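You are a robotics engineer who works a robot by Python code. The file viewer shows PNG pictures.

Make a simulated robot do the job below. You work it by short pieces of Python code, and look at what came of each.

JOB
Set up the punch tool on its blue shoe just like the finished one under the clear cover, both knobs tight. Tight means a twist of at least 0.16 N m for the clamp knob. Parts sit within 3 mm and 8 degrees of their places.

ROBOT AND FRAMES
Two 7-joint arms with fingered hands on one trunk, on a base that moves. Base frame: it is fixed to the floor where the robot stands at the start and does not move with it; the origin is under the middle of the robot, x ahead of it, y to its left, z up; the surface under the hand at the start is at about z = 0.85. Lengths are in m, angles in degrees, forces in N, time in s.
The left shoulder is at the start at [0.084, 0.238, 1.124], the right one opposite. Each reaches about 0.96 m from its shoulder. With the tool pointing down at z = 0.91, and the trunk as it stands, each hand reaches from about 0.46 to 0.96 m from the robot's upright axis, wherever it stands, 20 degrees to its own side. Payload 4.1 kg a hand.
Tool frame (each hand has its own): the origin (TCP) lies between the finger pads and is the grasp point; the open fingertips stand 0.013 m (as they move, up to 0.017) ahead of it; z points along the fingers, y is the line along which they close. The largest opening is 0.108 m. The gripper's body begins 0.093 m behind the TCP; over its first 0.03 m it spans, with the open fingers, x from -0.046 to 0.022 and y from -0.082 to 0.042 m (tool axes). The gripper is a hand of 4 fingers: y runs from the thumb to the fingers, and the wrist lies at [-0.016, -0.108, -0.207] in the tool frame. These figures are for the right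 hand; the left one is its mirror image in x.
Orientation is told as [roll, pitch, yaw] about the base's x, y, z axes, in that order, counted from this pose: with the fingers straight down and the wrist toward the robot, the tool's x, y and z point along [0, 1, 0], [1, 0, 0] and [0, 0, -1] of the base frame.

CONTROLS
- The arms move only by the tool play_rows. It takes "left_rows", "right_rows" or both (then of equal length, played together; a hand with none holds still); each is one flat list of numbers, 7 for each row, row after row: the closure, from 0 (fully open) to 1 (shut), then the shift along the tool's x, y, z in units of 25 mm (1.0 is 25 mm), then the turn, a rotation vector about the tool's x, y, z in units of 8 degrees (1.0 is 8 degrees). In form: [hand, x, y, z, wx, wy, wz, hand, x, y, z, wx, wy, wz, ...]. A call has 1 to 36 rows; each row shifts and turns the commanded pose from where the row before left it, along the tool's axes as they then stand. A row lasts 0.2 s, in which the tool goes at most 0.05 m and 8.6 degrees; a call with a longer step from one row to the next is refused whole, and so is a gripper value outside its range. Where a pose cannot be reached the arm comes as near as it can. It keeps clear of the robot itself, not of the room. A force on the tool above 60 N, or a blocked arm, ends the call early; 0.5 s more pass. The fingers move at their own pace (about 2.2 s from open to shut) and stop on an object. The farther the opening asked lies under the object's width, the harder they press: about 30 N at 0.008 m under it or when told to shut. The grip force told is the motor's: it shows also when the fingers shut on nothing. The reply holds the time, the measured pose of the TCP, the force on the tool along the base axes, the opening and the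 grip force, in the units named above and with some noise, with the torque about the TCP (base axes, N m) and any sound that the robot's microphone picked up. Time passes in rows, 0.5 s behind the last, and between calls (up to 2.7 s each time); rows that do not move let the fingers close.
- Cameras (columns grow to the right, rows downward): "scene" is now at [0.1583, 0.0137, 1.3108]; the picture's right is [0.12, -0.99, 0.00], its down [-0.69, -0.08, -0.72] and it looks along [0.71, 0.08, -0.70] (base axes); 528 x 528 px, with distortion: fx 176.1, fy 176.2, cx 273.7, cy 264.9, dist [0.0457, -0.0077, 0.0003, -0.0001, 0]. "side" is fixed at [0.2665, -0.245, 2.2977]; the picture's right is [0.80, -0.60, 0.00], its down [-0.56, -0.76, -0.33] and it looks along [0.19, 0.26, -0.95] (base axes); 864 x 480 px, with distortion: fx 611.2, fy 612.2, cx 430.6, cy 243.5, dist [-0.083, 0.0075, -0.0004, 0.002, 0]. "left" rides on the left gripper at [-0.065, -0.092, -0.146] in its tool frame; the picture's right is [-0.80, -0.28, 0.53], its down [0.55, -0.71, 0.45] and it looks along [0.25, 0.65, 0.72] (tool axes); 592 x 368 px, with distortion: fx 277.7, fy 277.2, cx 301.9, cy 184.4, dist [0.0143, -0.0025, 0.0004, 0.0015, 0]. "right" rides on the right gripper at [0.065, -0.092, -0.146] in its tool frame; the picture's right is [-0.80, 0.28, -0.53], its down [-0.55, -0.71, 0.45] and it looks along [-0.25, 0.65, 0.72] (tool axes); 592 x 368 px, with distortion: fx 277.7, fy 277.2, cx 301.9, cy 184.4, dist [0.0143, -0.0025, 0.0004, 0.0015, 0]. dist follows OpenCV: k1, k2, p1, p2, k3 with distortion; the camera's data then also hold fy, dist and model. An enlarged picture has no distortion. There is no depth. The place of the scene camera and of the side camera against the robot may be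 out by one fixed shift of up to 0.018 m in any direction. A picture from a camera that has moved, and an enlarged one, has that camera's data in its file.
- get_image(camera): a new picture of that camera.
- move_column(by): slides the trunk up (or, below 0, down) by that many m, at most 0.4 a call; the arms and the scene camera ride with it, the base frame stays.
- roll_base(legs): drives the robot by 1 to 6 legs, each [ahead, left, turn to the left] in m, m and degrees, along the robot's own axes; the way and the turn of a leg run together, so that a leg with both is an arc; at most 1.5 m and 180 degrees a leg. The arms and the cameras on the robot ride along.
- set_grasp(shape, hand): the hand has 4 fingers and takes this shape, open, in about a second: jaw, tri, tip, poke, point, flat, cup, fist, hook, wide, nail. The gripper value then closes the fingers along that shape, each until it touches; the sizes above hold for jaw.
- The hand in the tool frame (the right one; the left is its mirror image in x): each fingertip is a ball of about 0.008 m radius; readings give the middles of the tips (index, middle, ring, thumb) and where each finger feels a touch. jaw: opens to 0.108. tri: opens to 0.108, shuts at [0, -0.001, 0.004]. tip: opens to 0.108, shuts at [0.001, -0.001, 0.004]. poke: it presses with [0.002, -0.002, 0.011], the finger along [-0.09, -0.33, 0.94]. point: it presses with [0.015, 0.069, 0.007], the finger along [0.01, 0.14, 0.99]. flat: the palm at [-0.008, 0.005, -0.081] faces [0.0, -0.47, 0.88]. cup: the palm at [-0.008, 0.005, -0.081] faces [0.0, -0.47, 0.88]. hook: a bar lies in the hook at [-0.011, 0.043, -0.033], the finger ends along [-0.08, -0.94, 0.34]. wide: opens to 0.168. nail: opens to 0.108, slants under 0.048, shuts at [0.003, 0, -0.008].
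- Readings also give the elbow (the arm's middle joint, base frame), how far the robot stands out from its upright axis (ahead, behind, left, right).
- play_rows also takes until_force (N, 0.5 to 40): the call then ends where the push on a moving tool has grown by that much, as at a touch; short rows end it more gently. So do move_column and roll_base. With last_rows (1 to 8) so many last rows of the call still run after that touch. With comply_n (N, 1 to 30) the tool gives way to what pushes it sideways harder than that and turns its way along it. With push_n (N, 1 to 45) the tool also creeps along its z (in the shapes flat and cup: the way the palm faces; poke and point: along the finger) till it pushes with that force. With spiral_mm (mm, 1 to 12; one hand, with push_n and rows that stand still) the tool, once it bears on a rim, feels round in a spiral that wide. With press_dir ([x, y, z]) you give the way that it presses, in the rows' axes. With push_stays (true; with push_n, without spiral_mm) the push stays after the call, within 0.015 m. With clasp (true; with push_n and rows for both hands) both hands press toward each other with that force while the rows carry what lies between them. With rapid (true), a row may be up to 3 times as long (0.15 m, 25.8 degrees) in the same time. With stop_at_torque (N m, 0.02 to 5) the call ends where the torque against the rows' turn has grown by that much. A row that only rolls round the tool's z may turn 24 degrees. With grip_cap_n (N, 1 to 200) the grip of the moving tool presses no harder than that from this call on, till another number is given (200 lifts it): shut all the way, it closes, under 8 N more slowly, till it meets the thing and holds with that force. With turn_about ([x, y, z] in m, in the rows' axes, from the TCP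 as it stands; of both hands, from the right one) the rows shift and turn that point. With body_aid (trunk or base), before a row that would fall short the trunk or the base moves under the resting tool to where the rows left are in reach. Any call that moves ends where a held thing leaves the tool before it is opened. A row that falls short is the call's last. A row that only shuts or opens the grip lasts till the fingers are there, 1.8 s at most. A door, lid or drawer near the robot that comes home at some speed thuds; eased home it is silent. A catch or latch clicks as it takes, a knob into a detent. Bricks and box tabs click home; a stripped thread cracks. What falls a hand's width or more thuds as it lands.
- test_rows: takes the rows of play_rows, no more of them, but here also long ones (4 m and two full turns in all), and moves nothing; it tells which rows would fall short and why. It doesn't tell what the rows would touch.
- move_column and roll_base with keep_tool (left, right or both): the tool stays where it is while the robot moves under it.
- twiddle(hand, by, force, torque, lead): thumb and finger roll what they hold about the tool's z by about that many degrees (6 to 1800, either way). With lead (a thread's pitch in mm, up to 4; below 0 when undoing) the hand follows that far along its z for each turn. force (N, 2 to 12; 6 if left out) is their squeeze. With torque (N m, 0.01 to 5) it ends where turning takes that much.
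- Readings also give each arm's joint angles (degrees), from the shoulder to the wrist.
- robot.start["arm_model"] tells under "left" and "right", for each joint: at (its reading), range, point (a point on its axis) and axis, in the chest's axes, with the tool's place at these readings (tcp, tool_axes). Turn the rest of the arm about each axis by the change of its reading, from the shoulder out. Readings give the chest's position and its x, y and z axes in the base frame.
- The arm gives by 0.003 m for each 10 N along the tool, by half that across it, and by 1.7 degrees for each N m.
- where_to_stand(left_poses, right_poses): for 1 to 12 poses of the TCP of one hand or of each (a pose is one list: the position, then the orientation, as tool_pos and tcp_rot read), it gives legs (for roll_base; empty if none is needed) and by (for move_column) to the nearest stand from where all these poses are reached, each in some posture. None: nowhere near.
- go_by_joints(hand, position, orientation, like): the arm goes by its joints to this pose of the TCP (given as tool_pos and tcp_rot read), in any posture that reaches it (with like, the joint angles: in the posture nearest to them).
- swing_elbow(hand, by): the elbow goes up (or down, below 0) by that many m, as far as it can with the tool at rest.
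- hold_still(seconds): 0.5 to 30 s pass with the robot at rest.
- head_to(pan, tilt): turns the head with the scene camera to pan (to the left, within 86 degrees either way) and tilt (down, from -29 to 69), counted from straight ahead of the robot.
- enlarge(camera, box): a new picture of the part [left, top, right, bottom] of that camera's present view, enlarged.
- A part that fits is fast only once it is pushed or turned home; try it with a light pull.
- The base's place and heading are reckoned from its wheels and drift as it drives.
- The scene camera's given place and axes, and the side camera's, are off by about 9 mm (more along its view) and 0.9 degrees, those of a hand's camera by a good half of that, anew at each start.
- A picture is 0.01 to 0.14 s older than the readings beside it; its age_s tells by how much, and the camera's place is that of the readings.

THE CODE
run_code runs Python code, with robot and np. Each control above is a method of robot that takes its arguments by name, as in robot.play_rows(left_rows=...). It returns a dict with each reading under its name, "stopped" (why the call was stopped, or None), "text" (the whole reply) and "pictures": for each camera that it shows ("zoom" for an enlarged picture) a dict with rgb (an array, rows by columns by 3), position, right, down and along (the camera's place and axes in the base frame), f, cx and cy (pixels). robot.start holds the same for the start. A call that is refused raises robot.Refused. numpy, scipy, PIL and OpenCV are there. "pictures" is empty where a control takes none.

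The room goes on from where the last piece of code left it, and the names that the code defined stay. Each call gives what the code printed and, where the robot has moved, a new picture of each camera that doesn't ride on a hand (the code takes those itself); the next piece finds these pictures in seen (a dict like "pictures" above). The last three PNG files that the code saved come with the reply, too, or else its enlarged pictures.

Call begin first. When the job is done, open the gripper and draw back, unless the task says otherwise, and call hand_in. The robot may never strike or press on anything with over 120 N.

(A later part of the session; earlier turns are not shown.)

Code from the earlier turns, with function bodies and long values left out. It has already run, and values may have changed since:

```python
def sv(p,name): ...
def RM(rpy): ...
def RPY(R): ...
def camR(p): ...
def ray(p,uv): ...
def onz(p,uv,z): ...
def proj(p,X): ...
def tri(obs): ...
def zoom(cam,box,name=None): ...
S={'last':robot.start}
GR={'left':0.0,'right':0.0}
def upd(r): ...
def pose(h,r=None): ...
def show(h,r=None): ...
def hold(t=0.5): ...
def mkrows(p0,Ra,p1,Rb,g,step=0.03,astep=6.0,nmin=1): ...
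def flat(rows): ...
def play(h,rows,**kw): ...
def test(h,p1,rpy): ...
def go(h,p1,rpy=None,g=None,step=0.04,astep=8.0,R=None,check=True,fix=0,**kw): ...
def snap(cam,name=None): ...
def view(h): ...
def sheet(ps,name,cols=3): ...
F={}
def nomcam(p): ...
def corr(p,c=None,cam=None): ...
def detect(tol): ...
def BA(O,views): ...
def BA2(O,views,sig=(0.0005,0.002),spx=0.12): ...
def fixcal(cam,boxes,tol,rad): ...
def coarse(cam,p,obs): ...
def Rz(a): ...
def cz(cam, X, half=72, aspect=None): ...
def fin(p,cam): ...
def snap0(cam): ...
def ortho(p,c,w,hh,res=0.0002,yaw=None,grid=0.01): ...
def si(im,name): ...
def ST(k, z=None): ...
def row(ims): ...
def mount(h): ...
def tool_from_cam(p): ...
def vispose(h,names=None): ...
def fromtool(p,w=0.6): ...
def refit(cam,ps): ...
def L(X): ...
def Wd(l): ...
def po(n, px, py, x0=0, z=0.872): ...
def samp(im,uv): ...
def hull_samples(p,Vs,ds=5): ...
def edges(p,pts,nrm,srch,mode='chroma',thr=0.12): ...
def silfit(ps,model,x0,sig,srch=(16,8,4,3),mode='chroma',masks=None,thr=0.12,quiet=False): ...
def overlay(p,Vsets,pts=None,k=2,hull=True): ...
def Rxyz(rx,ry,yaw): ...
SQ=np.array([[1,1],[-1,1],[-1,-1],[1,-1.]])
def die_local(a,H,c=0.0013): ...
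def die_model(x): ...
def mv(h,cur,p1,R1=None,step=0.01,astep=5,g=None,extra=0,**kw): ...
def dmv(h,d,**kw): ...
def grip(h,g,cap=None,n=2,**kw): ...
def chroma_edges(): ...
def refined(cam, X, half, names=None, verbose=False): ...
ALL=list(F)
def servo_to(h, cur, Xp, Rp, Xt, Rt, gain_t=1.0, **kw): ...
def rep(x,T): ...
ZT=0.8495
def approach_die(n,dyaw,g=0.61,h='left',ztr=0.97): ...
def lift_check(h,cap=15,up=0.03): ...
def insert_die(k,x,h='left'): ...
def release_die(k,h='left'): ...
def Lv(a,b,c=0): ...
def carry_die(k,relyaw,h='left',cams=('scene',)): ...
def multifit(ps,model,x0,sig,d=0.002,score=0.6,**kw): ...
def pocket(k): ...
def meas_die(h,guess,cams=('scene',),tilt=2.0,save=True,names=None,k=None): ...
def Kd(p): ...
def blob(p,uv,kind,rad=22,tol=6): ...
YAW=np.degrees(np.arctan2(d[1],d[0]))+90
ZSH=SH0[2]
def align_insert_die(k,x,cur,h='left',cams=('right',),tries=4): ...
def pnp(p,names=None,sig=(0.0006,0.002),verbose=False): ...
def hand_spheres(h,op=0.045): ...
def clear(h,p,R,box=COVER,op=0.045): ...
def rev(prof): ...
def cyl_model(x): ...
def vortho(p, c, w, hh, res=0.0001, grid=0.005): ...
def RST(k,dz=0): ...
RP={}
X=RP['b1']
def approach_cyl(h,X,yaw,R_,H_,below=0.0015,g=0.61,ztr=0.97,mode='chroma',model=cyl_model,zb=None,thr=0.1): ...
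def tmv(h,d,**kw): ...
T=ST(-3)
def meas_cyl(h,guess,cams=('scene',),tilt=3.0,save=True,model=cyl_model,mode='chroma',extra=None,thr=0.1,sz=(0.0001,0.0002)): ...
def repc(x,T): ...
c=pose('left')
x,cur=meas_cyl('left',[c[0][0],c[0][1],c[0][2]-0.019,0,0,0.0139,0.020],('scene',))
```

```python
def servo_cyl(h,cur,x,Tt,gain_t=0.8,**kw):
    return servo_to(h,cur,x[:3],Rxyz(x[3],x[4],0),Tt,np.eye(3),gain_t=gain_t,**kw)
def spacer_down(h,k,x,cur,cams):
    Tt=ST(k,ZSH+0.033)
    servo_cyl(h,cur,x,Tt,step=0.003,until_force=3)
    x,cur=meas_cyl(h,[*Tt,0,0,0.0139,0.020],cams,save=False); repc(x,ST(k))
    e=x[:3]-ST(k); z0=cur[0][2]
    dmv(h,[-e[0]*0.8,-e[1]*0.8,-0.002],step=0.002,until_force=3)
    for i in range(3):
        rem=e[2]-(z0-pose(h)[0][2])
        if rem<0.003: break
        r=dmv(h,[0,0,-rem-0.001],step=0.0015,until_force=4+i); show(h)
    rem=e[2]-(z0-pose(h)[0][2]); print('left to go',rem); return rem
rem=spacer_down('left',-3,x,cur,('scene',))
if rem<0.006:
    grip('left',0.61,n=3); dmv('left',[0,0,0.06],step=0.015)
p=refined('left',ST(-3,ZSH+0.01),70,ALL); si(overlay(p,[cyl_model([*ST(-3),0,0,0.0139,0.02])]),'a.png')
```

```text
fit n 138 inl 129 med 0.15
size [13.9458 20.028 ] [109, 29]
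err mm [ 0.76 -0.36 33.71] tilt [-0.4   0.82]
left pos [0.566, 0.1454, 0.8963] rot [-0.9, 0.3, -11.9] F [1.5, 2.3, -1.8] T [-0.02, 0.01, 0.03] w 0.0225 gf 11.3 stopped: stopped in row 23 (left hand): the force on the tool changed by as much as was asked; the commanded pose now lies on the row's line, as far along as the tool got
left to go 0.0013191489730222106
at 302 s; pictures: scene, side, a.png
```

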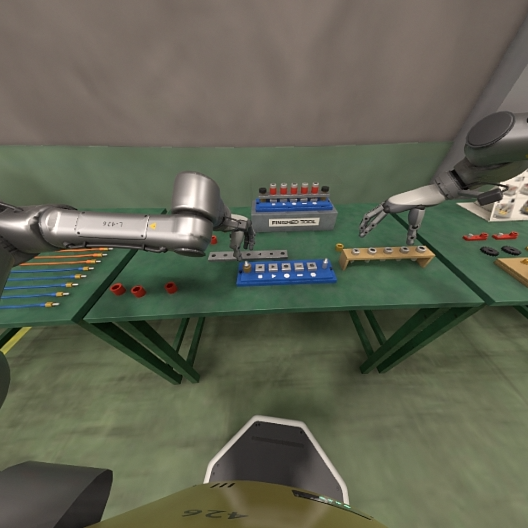

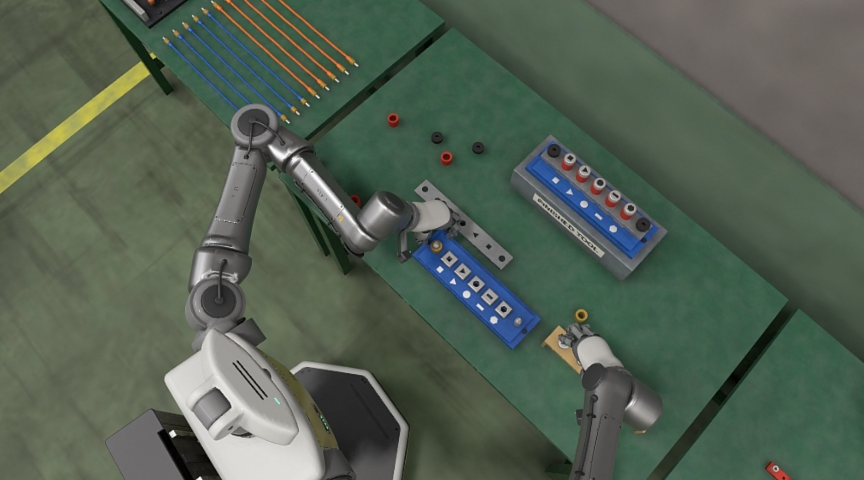

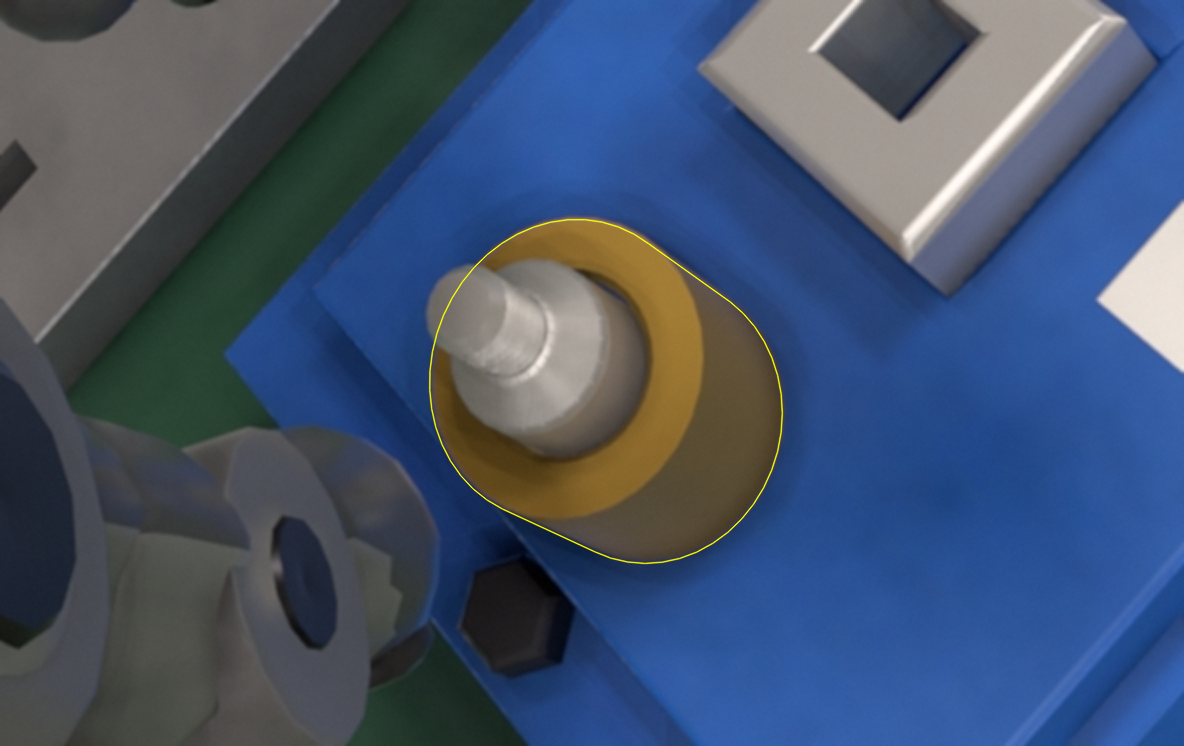

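```python
go('left',[0.57,0.15,1.0],[0,0,-10]); go('left',[0.56,0.40,1.05],[0,0,-10])
go('right',[0.60,-0.30,1.10],[0,0,50]); go('right',[0.54,-0.41,1.13],[0,0,0]); print(S['last']['right_joint angles'])
try:
    r=upd(robot.go_by_joints(hand='right',position=[0.54,-0.41,1.1265],orientation=[0,0,0],like=[41.3,82.9,-2.5,125.8,81.5,-96.4,47.0])); show('right'); print(r['right_joint angles'],r['right_elbow'])
except robot.Refused as e: print(e)
upd(robot.set_grasp(shape='tri',hand='right')); GR['right']=0
pk=fin(zoom('side',[530,290,680,440]),'side')
si(ortho(pk,Wd([0.13,-0.33,0.902]),0.34,0.16,res=0.00025),'a.png')
print(L(RP['b2'][:3]))
pk2=refined('scene',Wd([0.13,-0.33,0.902]),60,ALL)
si(ortho(pk2,Wd([0.13,-0.33,0.902]),0.34,0.16,res=0.00025),'b.png')
```

```text
[-9.0, 122.0, 24.0, 122.5, 97.5, -55.4, 46.5]
right pos [0.5384, -0.4102, 1.1277] rot [0.0, -0.2, 0.0] F [1.1, -0.1, -0.6] T [0.04, -0.01, -0.02] w 0.1079 gf 0.1 stopped: None
[42.1, 87.8, -5.9, 125.5, 84.0, -91.3, 47.3] [0.1935, -0.6034, 1.1536]
[ 0.1224 -0.2263  0.8495]
at 311 s; pictures: scene, side, a.png, b.png
```

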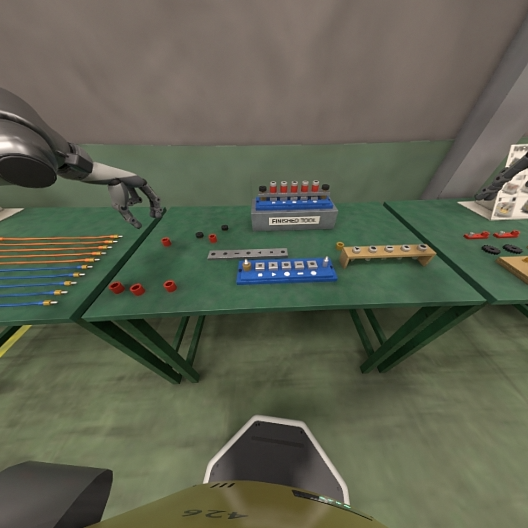

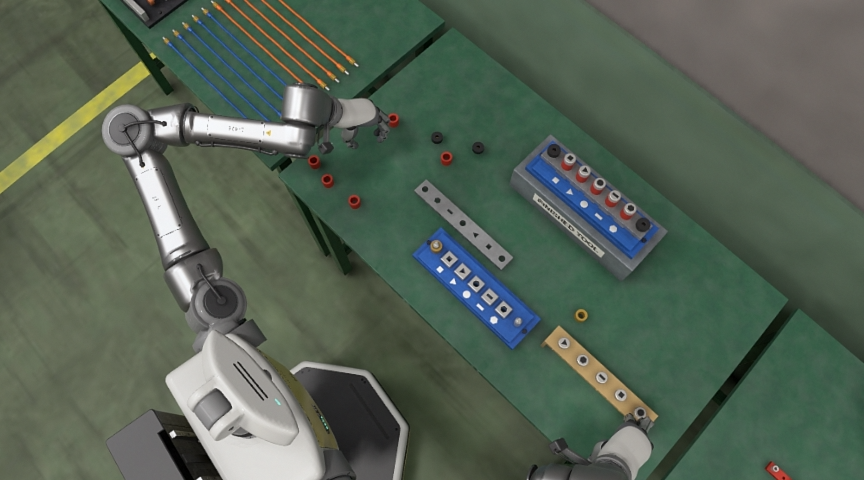

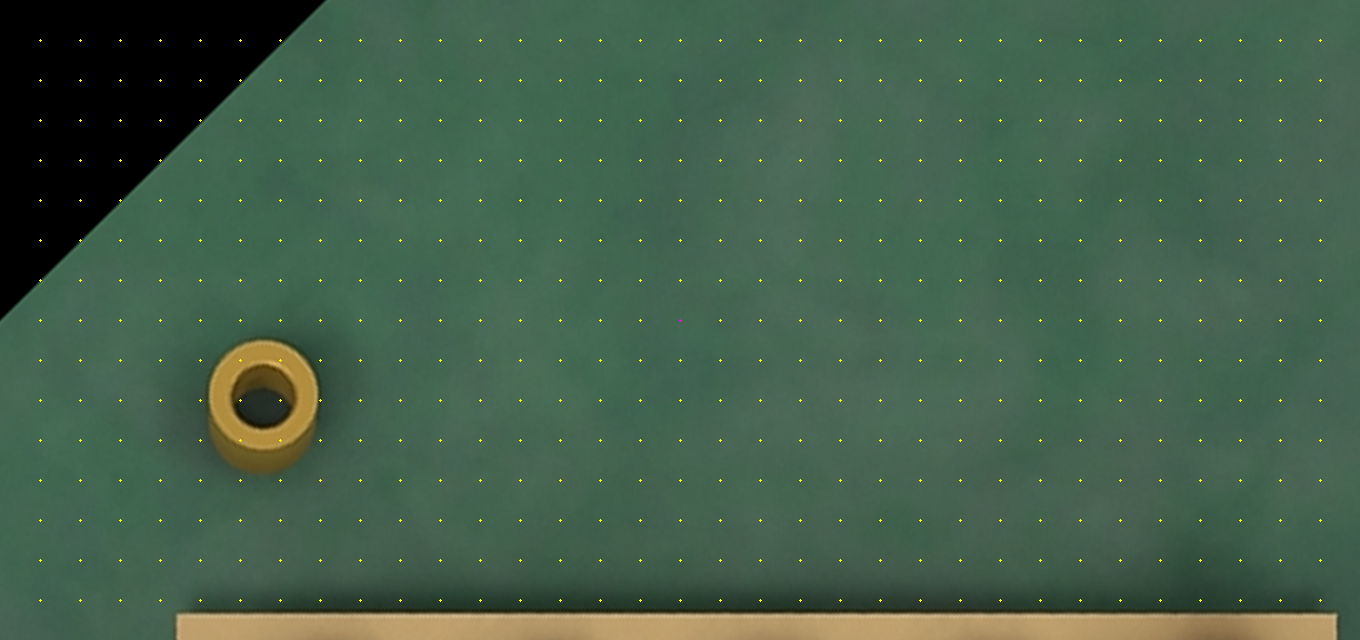

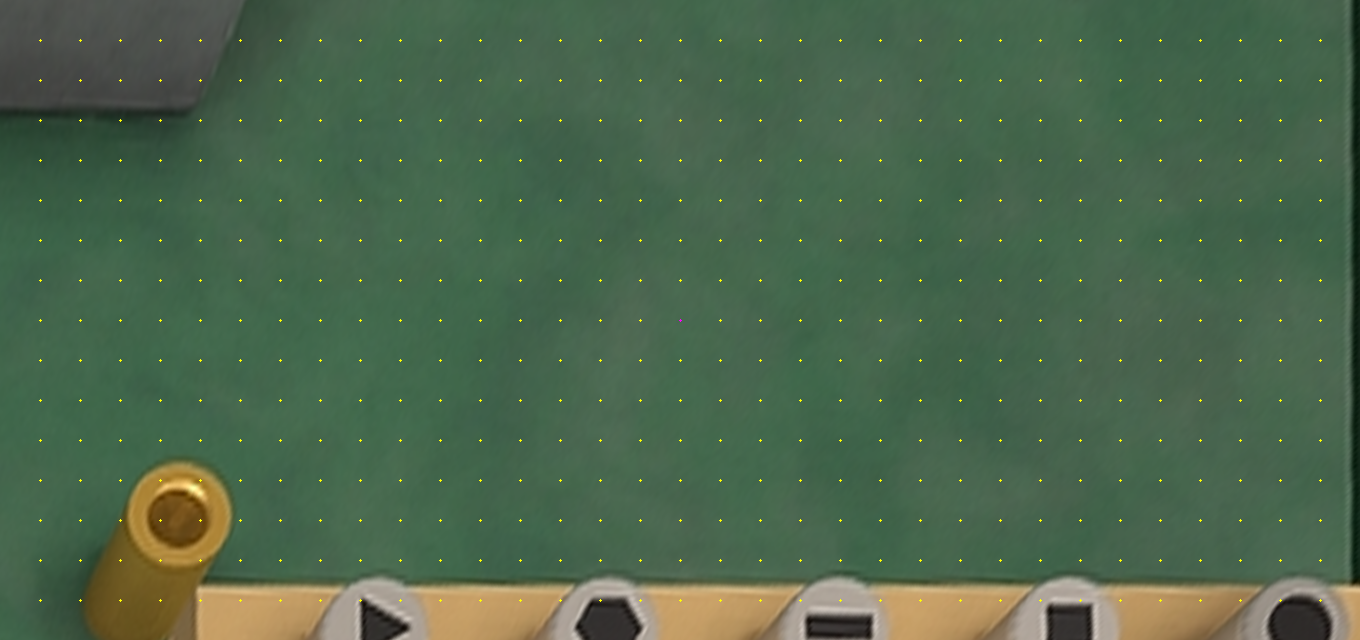

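```python
RACK=(np.array([0.0,-0.497,0.84]),np.array([0.056,-0.202,0.924]))
X=RP['b2'][:3]+[0,0,0.019]
for yaw in [10,30,50,70]: print(yaw,clear('right',X,RM([0,0,yaw]),RACK),clear('right',X,RM([0,0,yaw])))
go('right',[0.62,-0.30,1.03],[0,0,40])
x=approach_cyl('right',RP['b2'],60,0.0139,0.020,below=0.001,ztr=0.99); print(S['last']['right_joint angles'])
```

```text
10 (np.float64(0.0012), 14) (np.float64(0.0761), 6)
30 (np.float64(0.0056), 14) (np.float64(0.0755), 6)
50 (np.float64(0.0155), 14) (np.float64(0.0775), 11)
70 (np.float64(0.0295), 14) (np.float64(0.0792), 10)
fit n 123 inl 119 med 0.11
[ 0.7422 -0.1929  0.8491  0.      0.      0.0139  0.0199]
fit n 136 inl 128 med 0.14
[ 0.7426 -0.1928  0.8495  0.      0.      0.0139  0.0199]
fit n 142 inl 142 med 0.15
top in tool [ 0.   0.5 -2.1]
right pos [0.742, -0.1941, 0.8669] rot [-0.1, 0.2, 60.1] F [-0.3, 0.8, 0.3] T [0.0, 0.01, -0.01] w 0.0432 gf 0.0 stopped: None
[55.3, 42.5, -34.9, 85.6, 77.8, -74.3, -19.8]
at 322 s; pictures: scene, side, a.png
```

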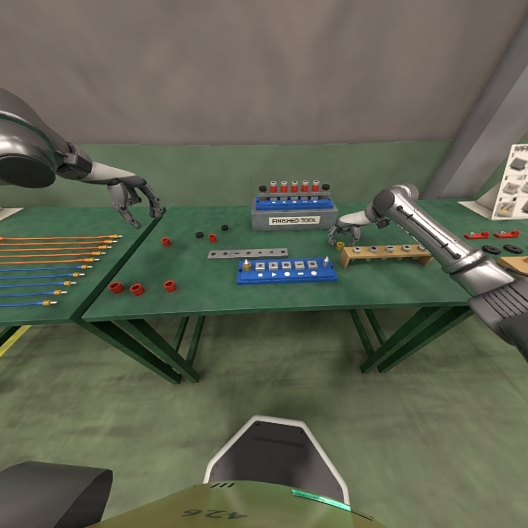

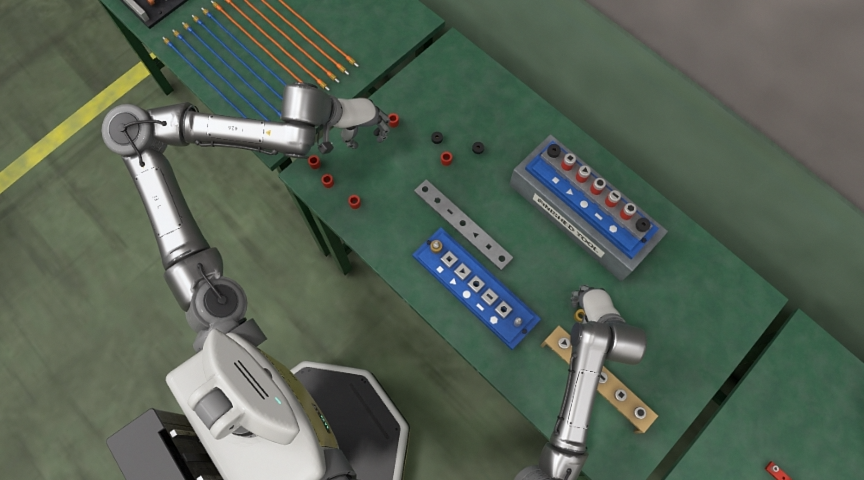

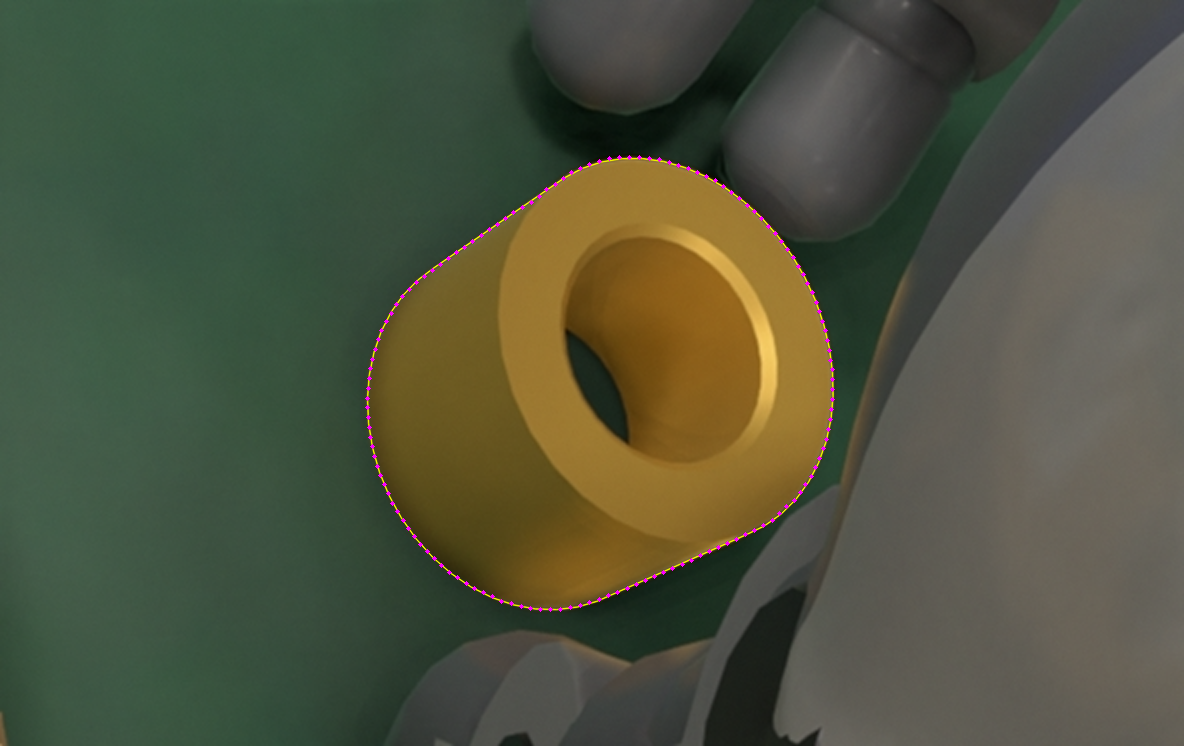

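```python
print(S['last']['right_elbow'])
dmv('right',[0,0,0.001]); lift_check('right',cap=12)
c=pose('right'); go('right',[c[0][0],c[0][1],0.99],R=c[1]); print(S['last']['right_elbow'])
if S['last']['right_elbow'][2]<1.08:
    r=upd(robot.swing_elbow(hand='right',by=1.12-S['last']['right_elbow'][2])); print(r['right_elbow'],r['right_joint angles'])
T=ST(3); go('right',[T[0],T[1],0.99],[0,0,YAW+25])
go('right',[T[0],T[1],ZSH+0.047+0.019],[0,0,YAW+25],step=0.012); hold(); print(S['last']['right_elbow'])
c=pose('right'); x,cur=meas_cyl('right',[c[0][0],c[0][1],c[0][2]-0.019,0,0,0.0139,0.020],('scene',)); repc(x,T)
```

```text
[0.3909, -0.4312, 0.9945]
[[0.0052, 0.0118, 0.003], [-0.0056, 0.0129, 0.0037], None, [-0.0001, -0.0143, 0.0027]]
right pos [0.7419, -0.1922, 0.8687] rot [-0.1, 0.1, 60.1] F [0.7, -0.4, -0.2] T [0.0, 0.0, -0.01] w 0.0225 gf 8.4 stopped: None
mean F [0.13, -0.14, -0.84] w 0.0207
[0.4143, -0.4289, 1.0569]
[0.4012, -0.4592, 1.1265] [73.9, 54.5, -51.7, 86.1, 96.7, -68.9, -15.3]
[0.3719, -0.4959, 1.1009]
fit n 126 inl 110 med 0.16
size [13.8547 19.8442] [92, 34]
err mm [-3.47  1.09 47.01] tilt [-0.83  1.78]
at 332 s; pictures: scene, side, a.png, b.png
```

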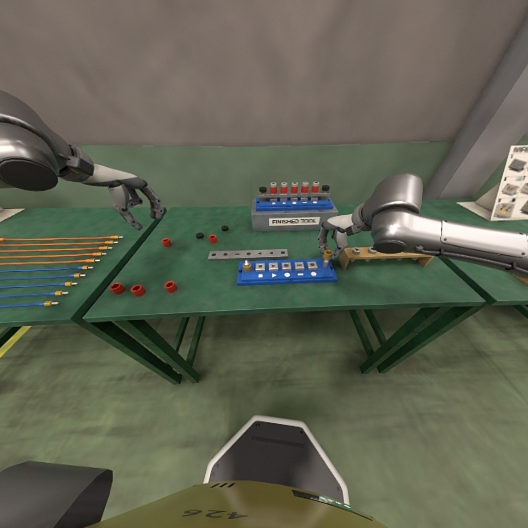

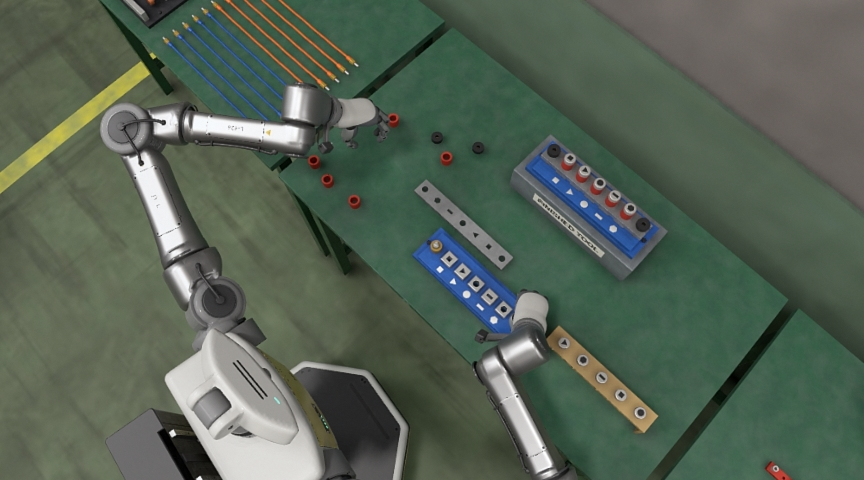

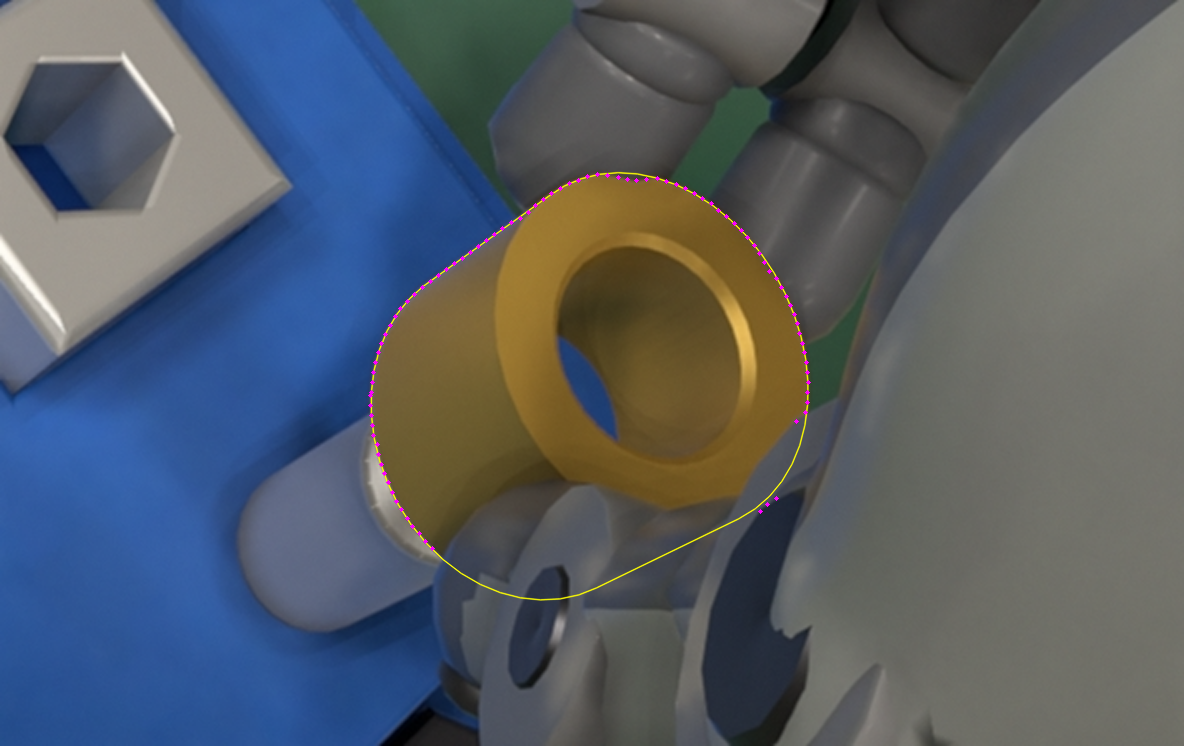

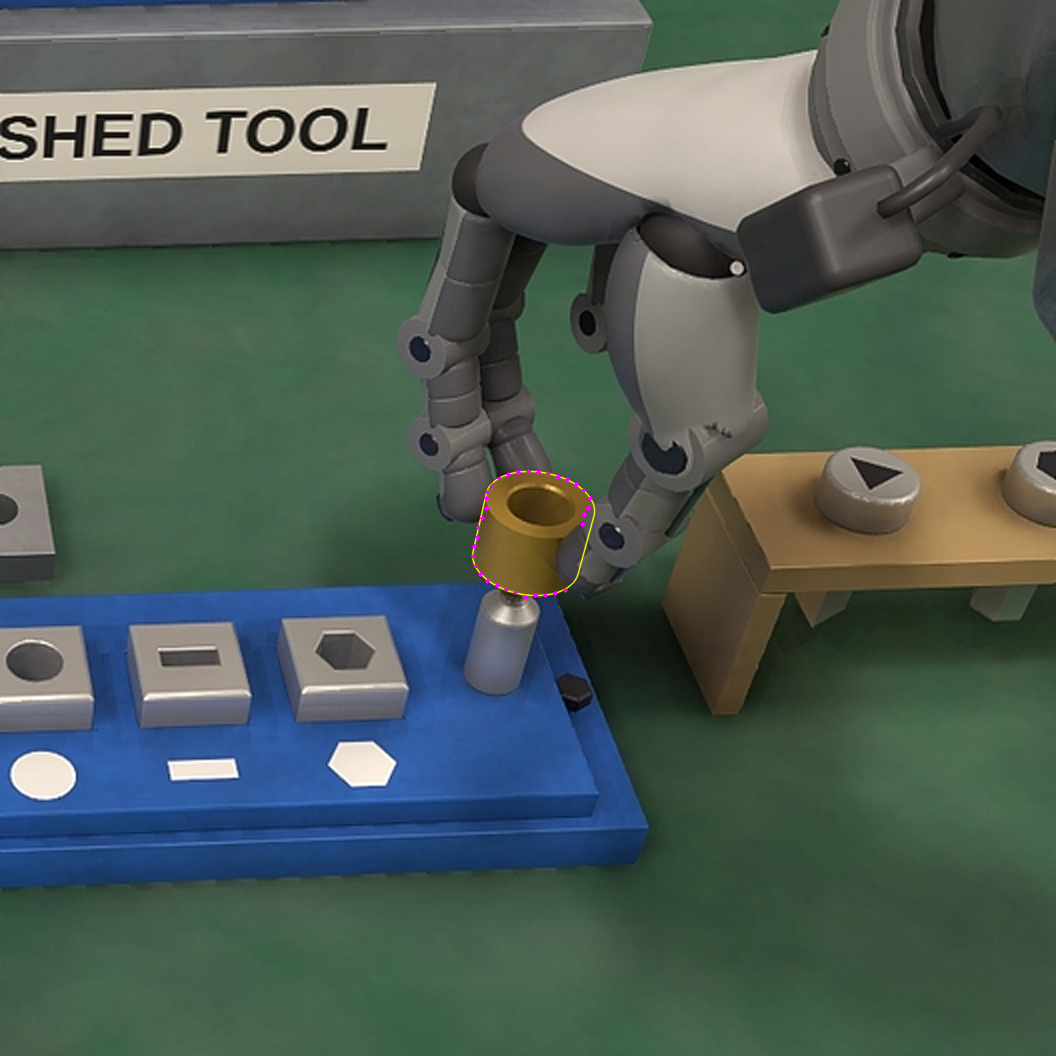

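```python
servo_cyl('right',cur,x,ST(3,ZSH+0.045),step=0.003)
x,cur=meas_cyl('right',[*ST(3,ZSH+0.045),0,0,0.0139,0.020],('scene',),save=False); repc(x,T)
rem=spacer_down('right',3,x,cur,('scene',))
if rem<0.006:
    grip('right',0.61,n=3); dmv('right',[0,0,0.06],step=0.015)
p=refined('right',ST(3,ZSH+0.01),70,ALL); si(overlay(p,[cyl_model([*ST(3),0,0,0.0139,0.02])]),'a.png')
```

```text
fit n 129 inl 108 med 0.17
size [13.8117 19.9059] [94, 35]
err mm [ 0.11  1.35 44.88] tilt [0.02 0.62]
fit n 126 inl 113 med 0.2
size [13.8283 19.875 ] [92, 34]
err mm [ 0.03 -0.81 32.8 ] tilt [0.06 0.16]
right pos [0.608, -0.1166, 0.8949] rot [-0.3, -1.8, 33.5] F [0.1, -1.8, 1.5] T [-0.06, 0.03, -0.02] w 0.0217 gf 12.0 stopped: stopped in row 23 (right hand): the force on the tool changed by as much as was asked; the commanded pose now lies on the row's line, as far along as the tool got
left to go 0.00023089079738369822
at 344 s; pictures: scene, side, a.png
```

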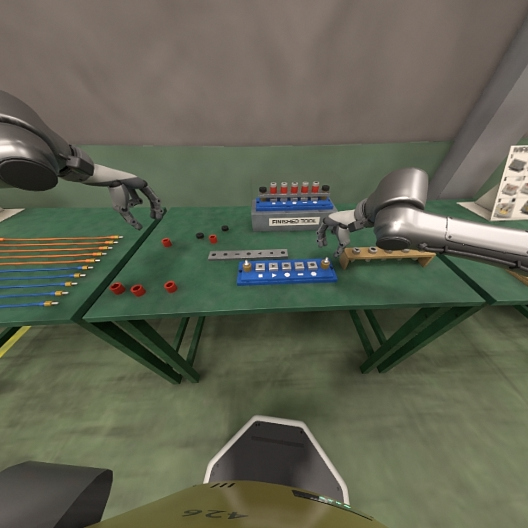

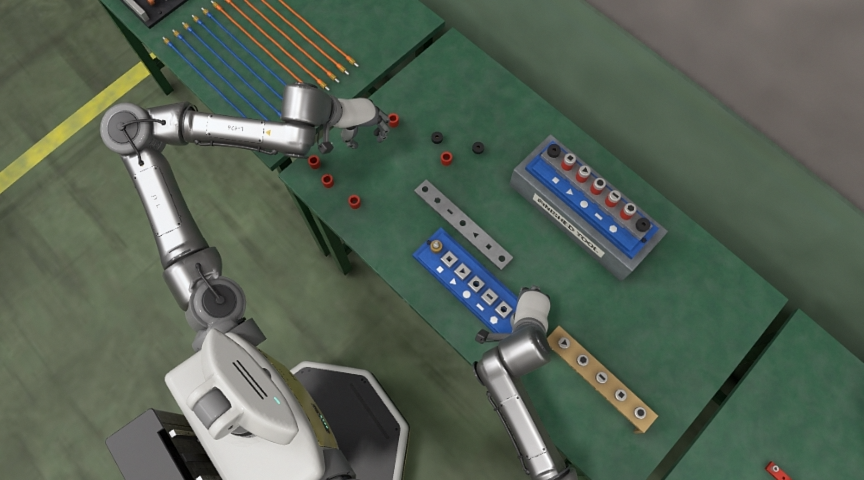

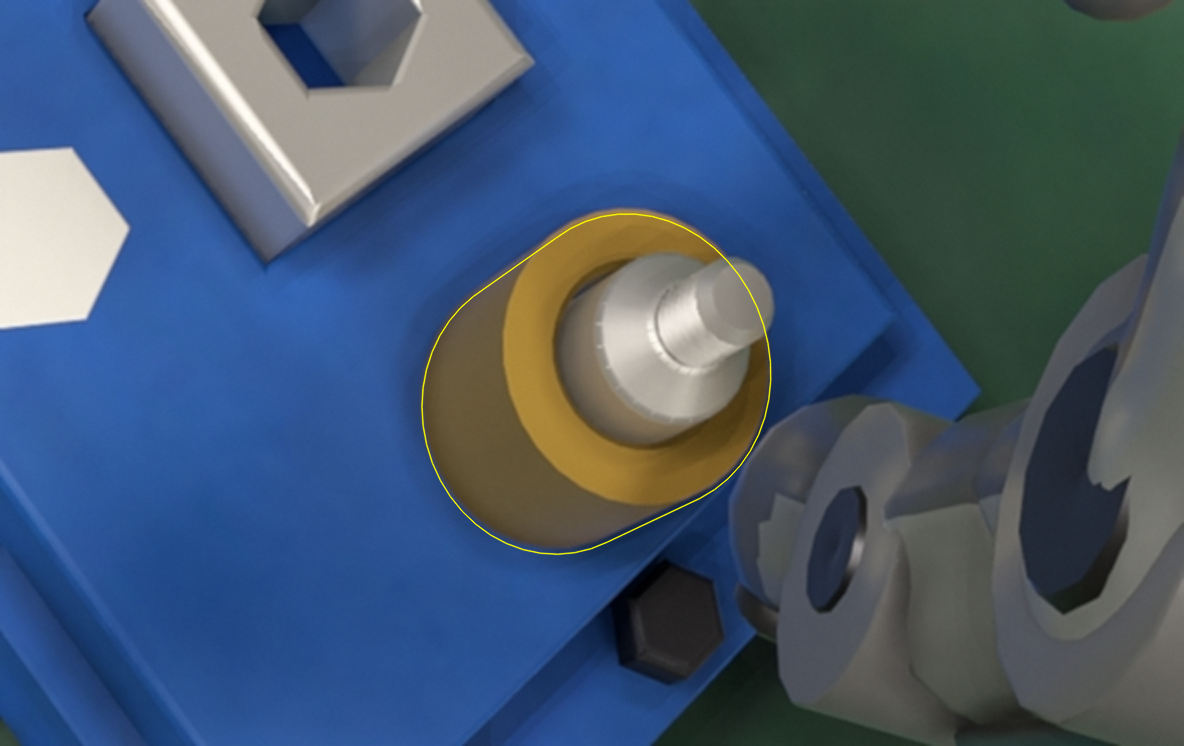

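```python
go('right',[0.61,-0.12,1.0],[0,0,35]); go('right',[0.58,-0.36,1.05],[0,0,35])
ALL=FIXED=[n for n in F if n[0] in 'sr']
PL,PW,PT=0.298,0.044,0.012
def plate_local(): return np.vstack([np.c_[SQ*[PW/2,PL/2],np.full(4,z)] for z in(0,PT)])
def plate_model(x): # centre of bottom, yaw, rx, ry
    return plate_local()@Rxyz(x[4],x[5],x[3]).T+x[:3]
PC=F['p_ci'].copy(); PC[2]=ZT
G=PC+Lv(0,0.095)
go('left',[G[0],G[1],0.97],[0,0,YAW],g=0.46)
go('left',[G[0],G[1],0.885],[0,0,YAW],step=0.015,until_force=5); hold()
p,_,n=pnp(fin(snap('left'),'left'),list(F),sig=(0.0007,0.0008)); cur=tool_from_cam(p); print(n,L(cur[0]),L(G))
r=mv('left',cur,[G[0],G[1],0.870],RM([0,0,YAW]),step=0.004,until_force=3); show('left')
r=dmv('left',[0,0,-0.012],step=0.001,until_force=2.5); show('left'); print(r['left_fingertips'],r.get('left_touch'))
p,_,n=pnp(fin(snap('left'),'left'),list(F),sig=(0.0007,0.0008)); cur=tool_from_cam(p); print(n,L(cur[0]))
si(overlay(cz('left',G+[0,0,0.01],90),[]),'a.png')
si(overlay(cz('scene',G+[0,0,0.01],44),[]),'b.png')
```

```text
3 [0.0951 0.2272 0.8846] [0.0967 0.2288 0.8495]
left pos [0.6474, 0.2557, 0.8709] rot [-0.4, 0.1, 8.8] F [-0.2, -0.7, -0.2] T [-0.01, 0.02, 0.02] w 0.0564 gf 0.1 stopped: None
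left pos [0.6485, 0.2575, 0.8648] rot [-0.1, -0.1, 8.7] F [-0.8, 0.1, 0.4] T [0.0, -0.03, -0.04] w 0.0565 gf 0.0 stopped: stopped in row 11 (left hand): the force on the tool changed by as much as was asked; the commanded pose now lies on the row's line, as far along as the tool got
[[-0.0098, 0.0361, 0.0042], [0.01, 0.037, 0.0044], [0.0268, -0.0073, -0.0605], [0.0044, -0.037, 0.0037]] [None, [0.0138, 0.0362, 0.0128], None, None]
0 [0.097  0.2315 0.8645]
at 358 s; pictures: scene, side, a.png, b.png
```

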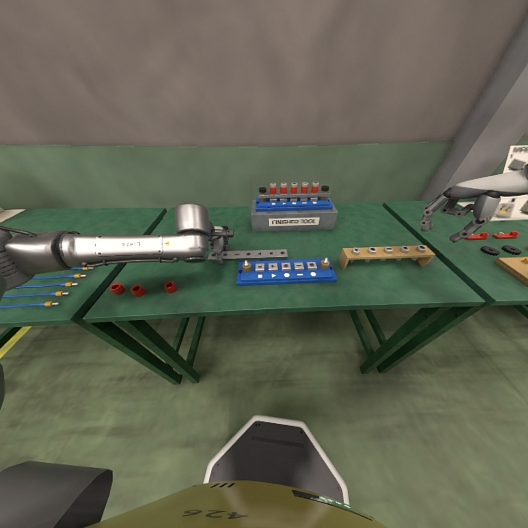

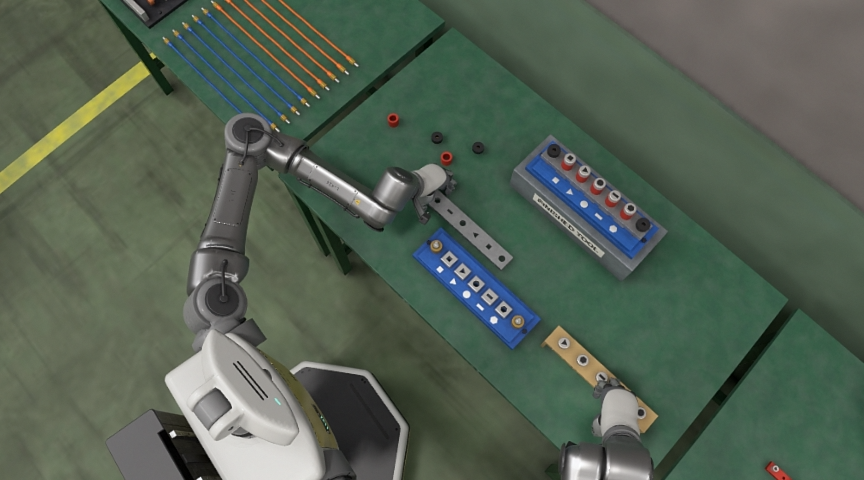

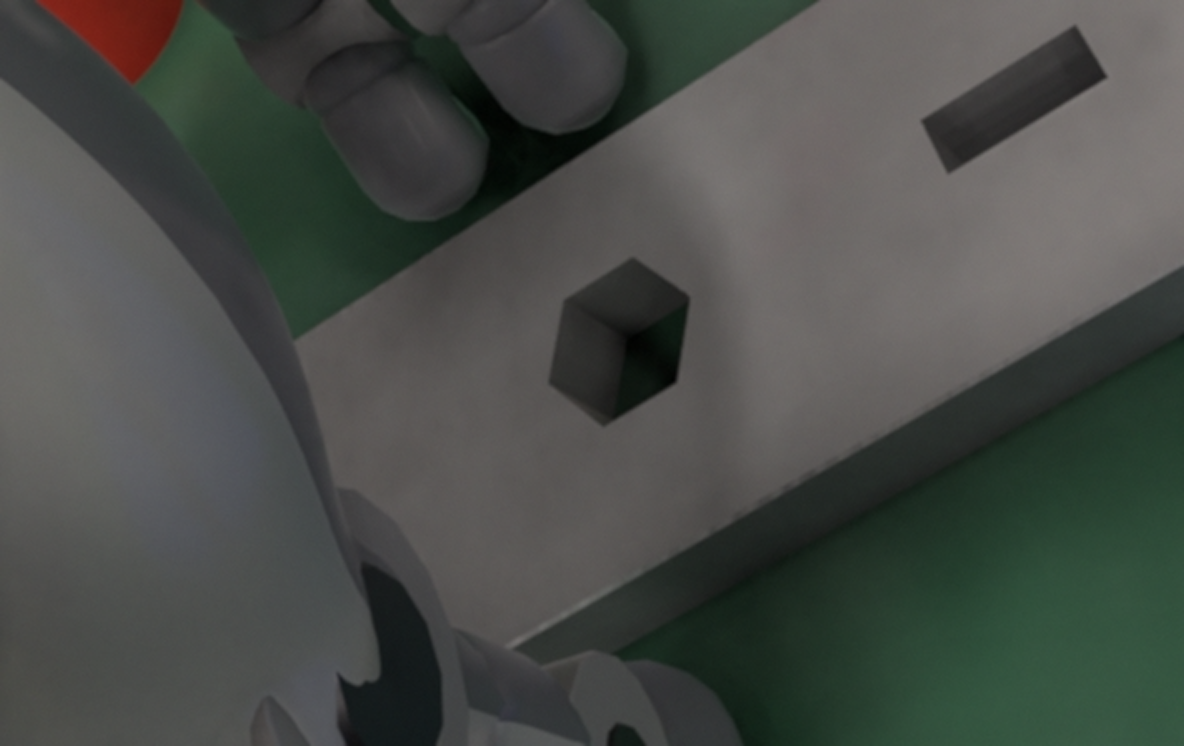

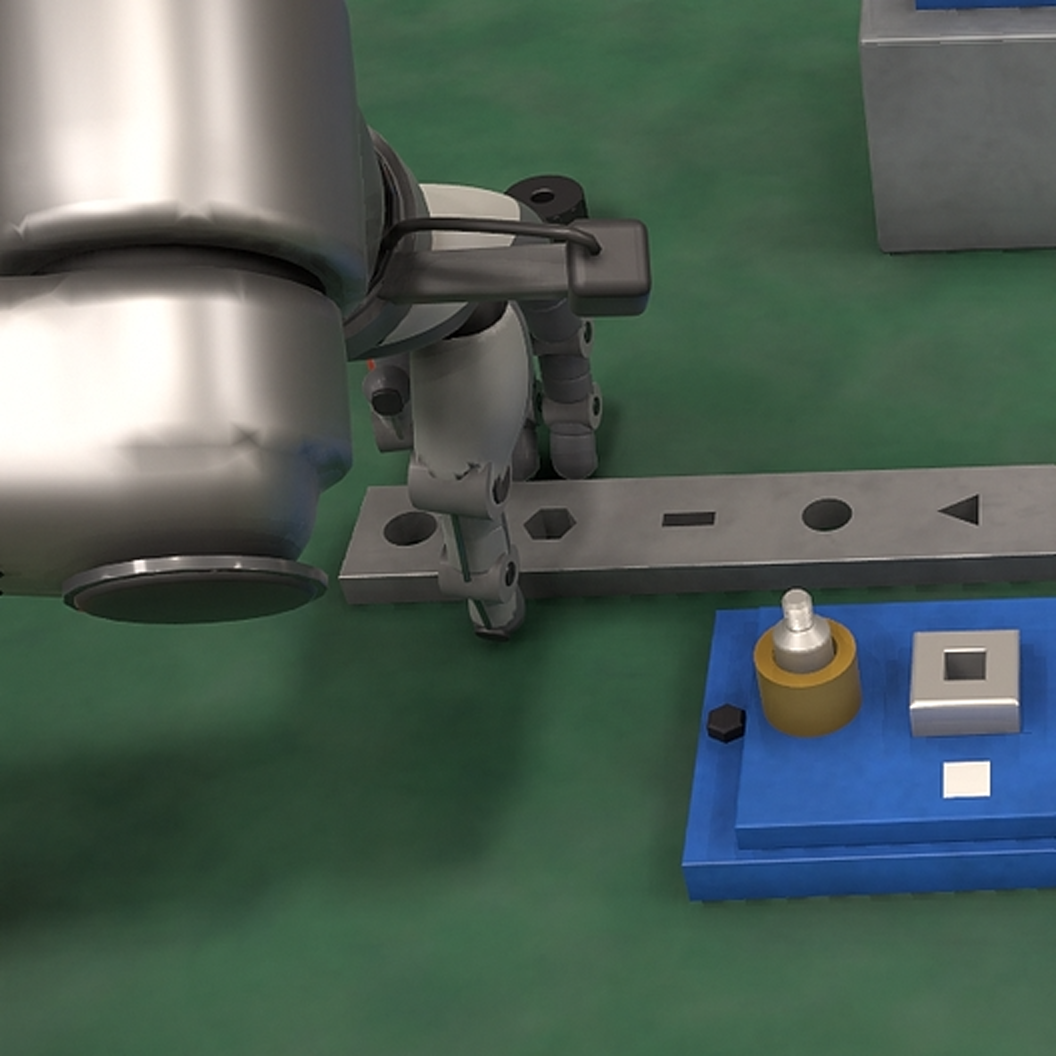

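```python
r=grip('left',1.0,cap=20); show('left'); print(r['left_fingertips'],r.get('left_touch'),r['left_mean force'])
r=dmv('left',Lv(0,0.03),step=0.004,until_force=12); show('left'); print(r['left_fingertips'],r.get('left_touch'))
if not r['stopped']:
    r=dmv('left',Lv(0.0,0.045),step=0.005,until_force=12); show('left'); print(r['left_fingertips'],r.get('left_touch'))
si(overlay(cz('scene',pose('left')[0],50),[]),'b.png')
```

```text
left pos [0.6483, 0.2549, 0.8628] rot [-0.1, -0.1, 8.7] F [0.0, 0.6, 0.9] T [-0.06, 0.02, -0.04] w 0.0417 gf 20.0 stopped: None
[[-0.0092, 0.0281, 0.004], [0.0103, 0.028, 0.0042], [0.0268, -0.0073, -0.0605], [0.0013, -0.0292, 0.0033]] [[-0.0104, 0.0227, 0.006], [0.0098, 0.0219, 0.004], None, [0.0003, -0.0256, 0.0058]] [0.67, 0.33, 1.33]
left pos [0.6429, 0.2831, 0.8632] rot [-0.5, 0.0, 8.5] F [0.9, -3.0, -0.1] T [-0.03, -0.02, 0.0] w 0.0376 gf 20.2 stopped: None
[[-0.0099, 0.0269, 0.004], [0.009, 0.027, 0.0044], [0.0288, -0.005, -0.0713], [0.0025, -0.0272, 0.0029]] [[-0.0093, 0.022, 0.0042], [0.0094, 0.0218, 0.0041], None, [0.0026, -0.022, 0.0033]]
left pos [0.6361, 0.3279, 0.8643] rot [-0.5, 0.0, 8.5] F [0.0, -4.0, 0.3] T [-0.02, -0.09, -0.02] w 0.0375 gf 20.0 stopped: None
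[[-0.0099, 0.0269, 0.004], [0.009, 0.027, 0.0044], [0.0288, -0.005, -0.0713], [0.0025, -0.0272, 0.0029]] [[-0.0102, 0.0216, 0.0047], [0.0087, 0.0223, 0.0042], None, [0.0018, -0.0223, 0.0029]]
at 364 s; pictures: scene, side, b.png
```

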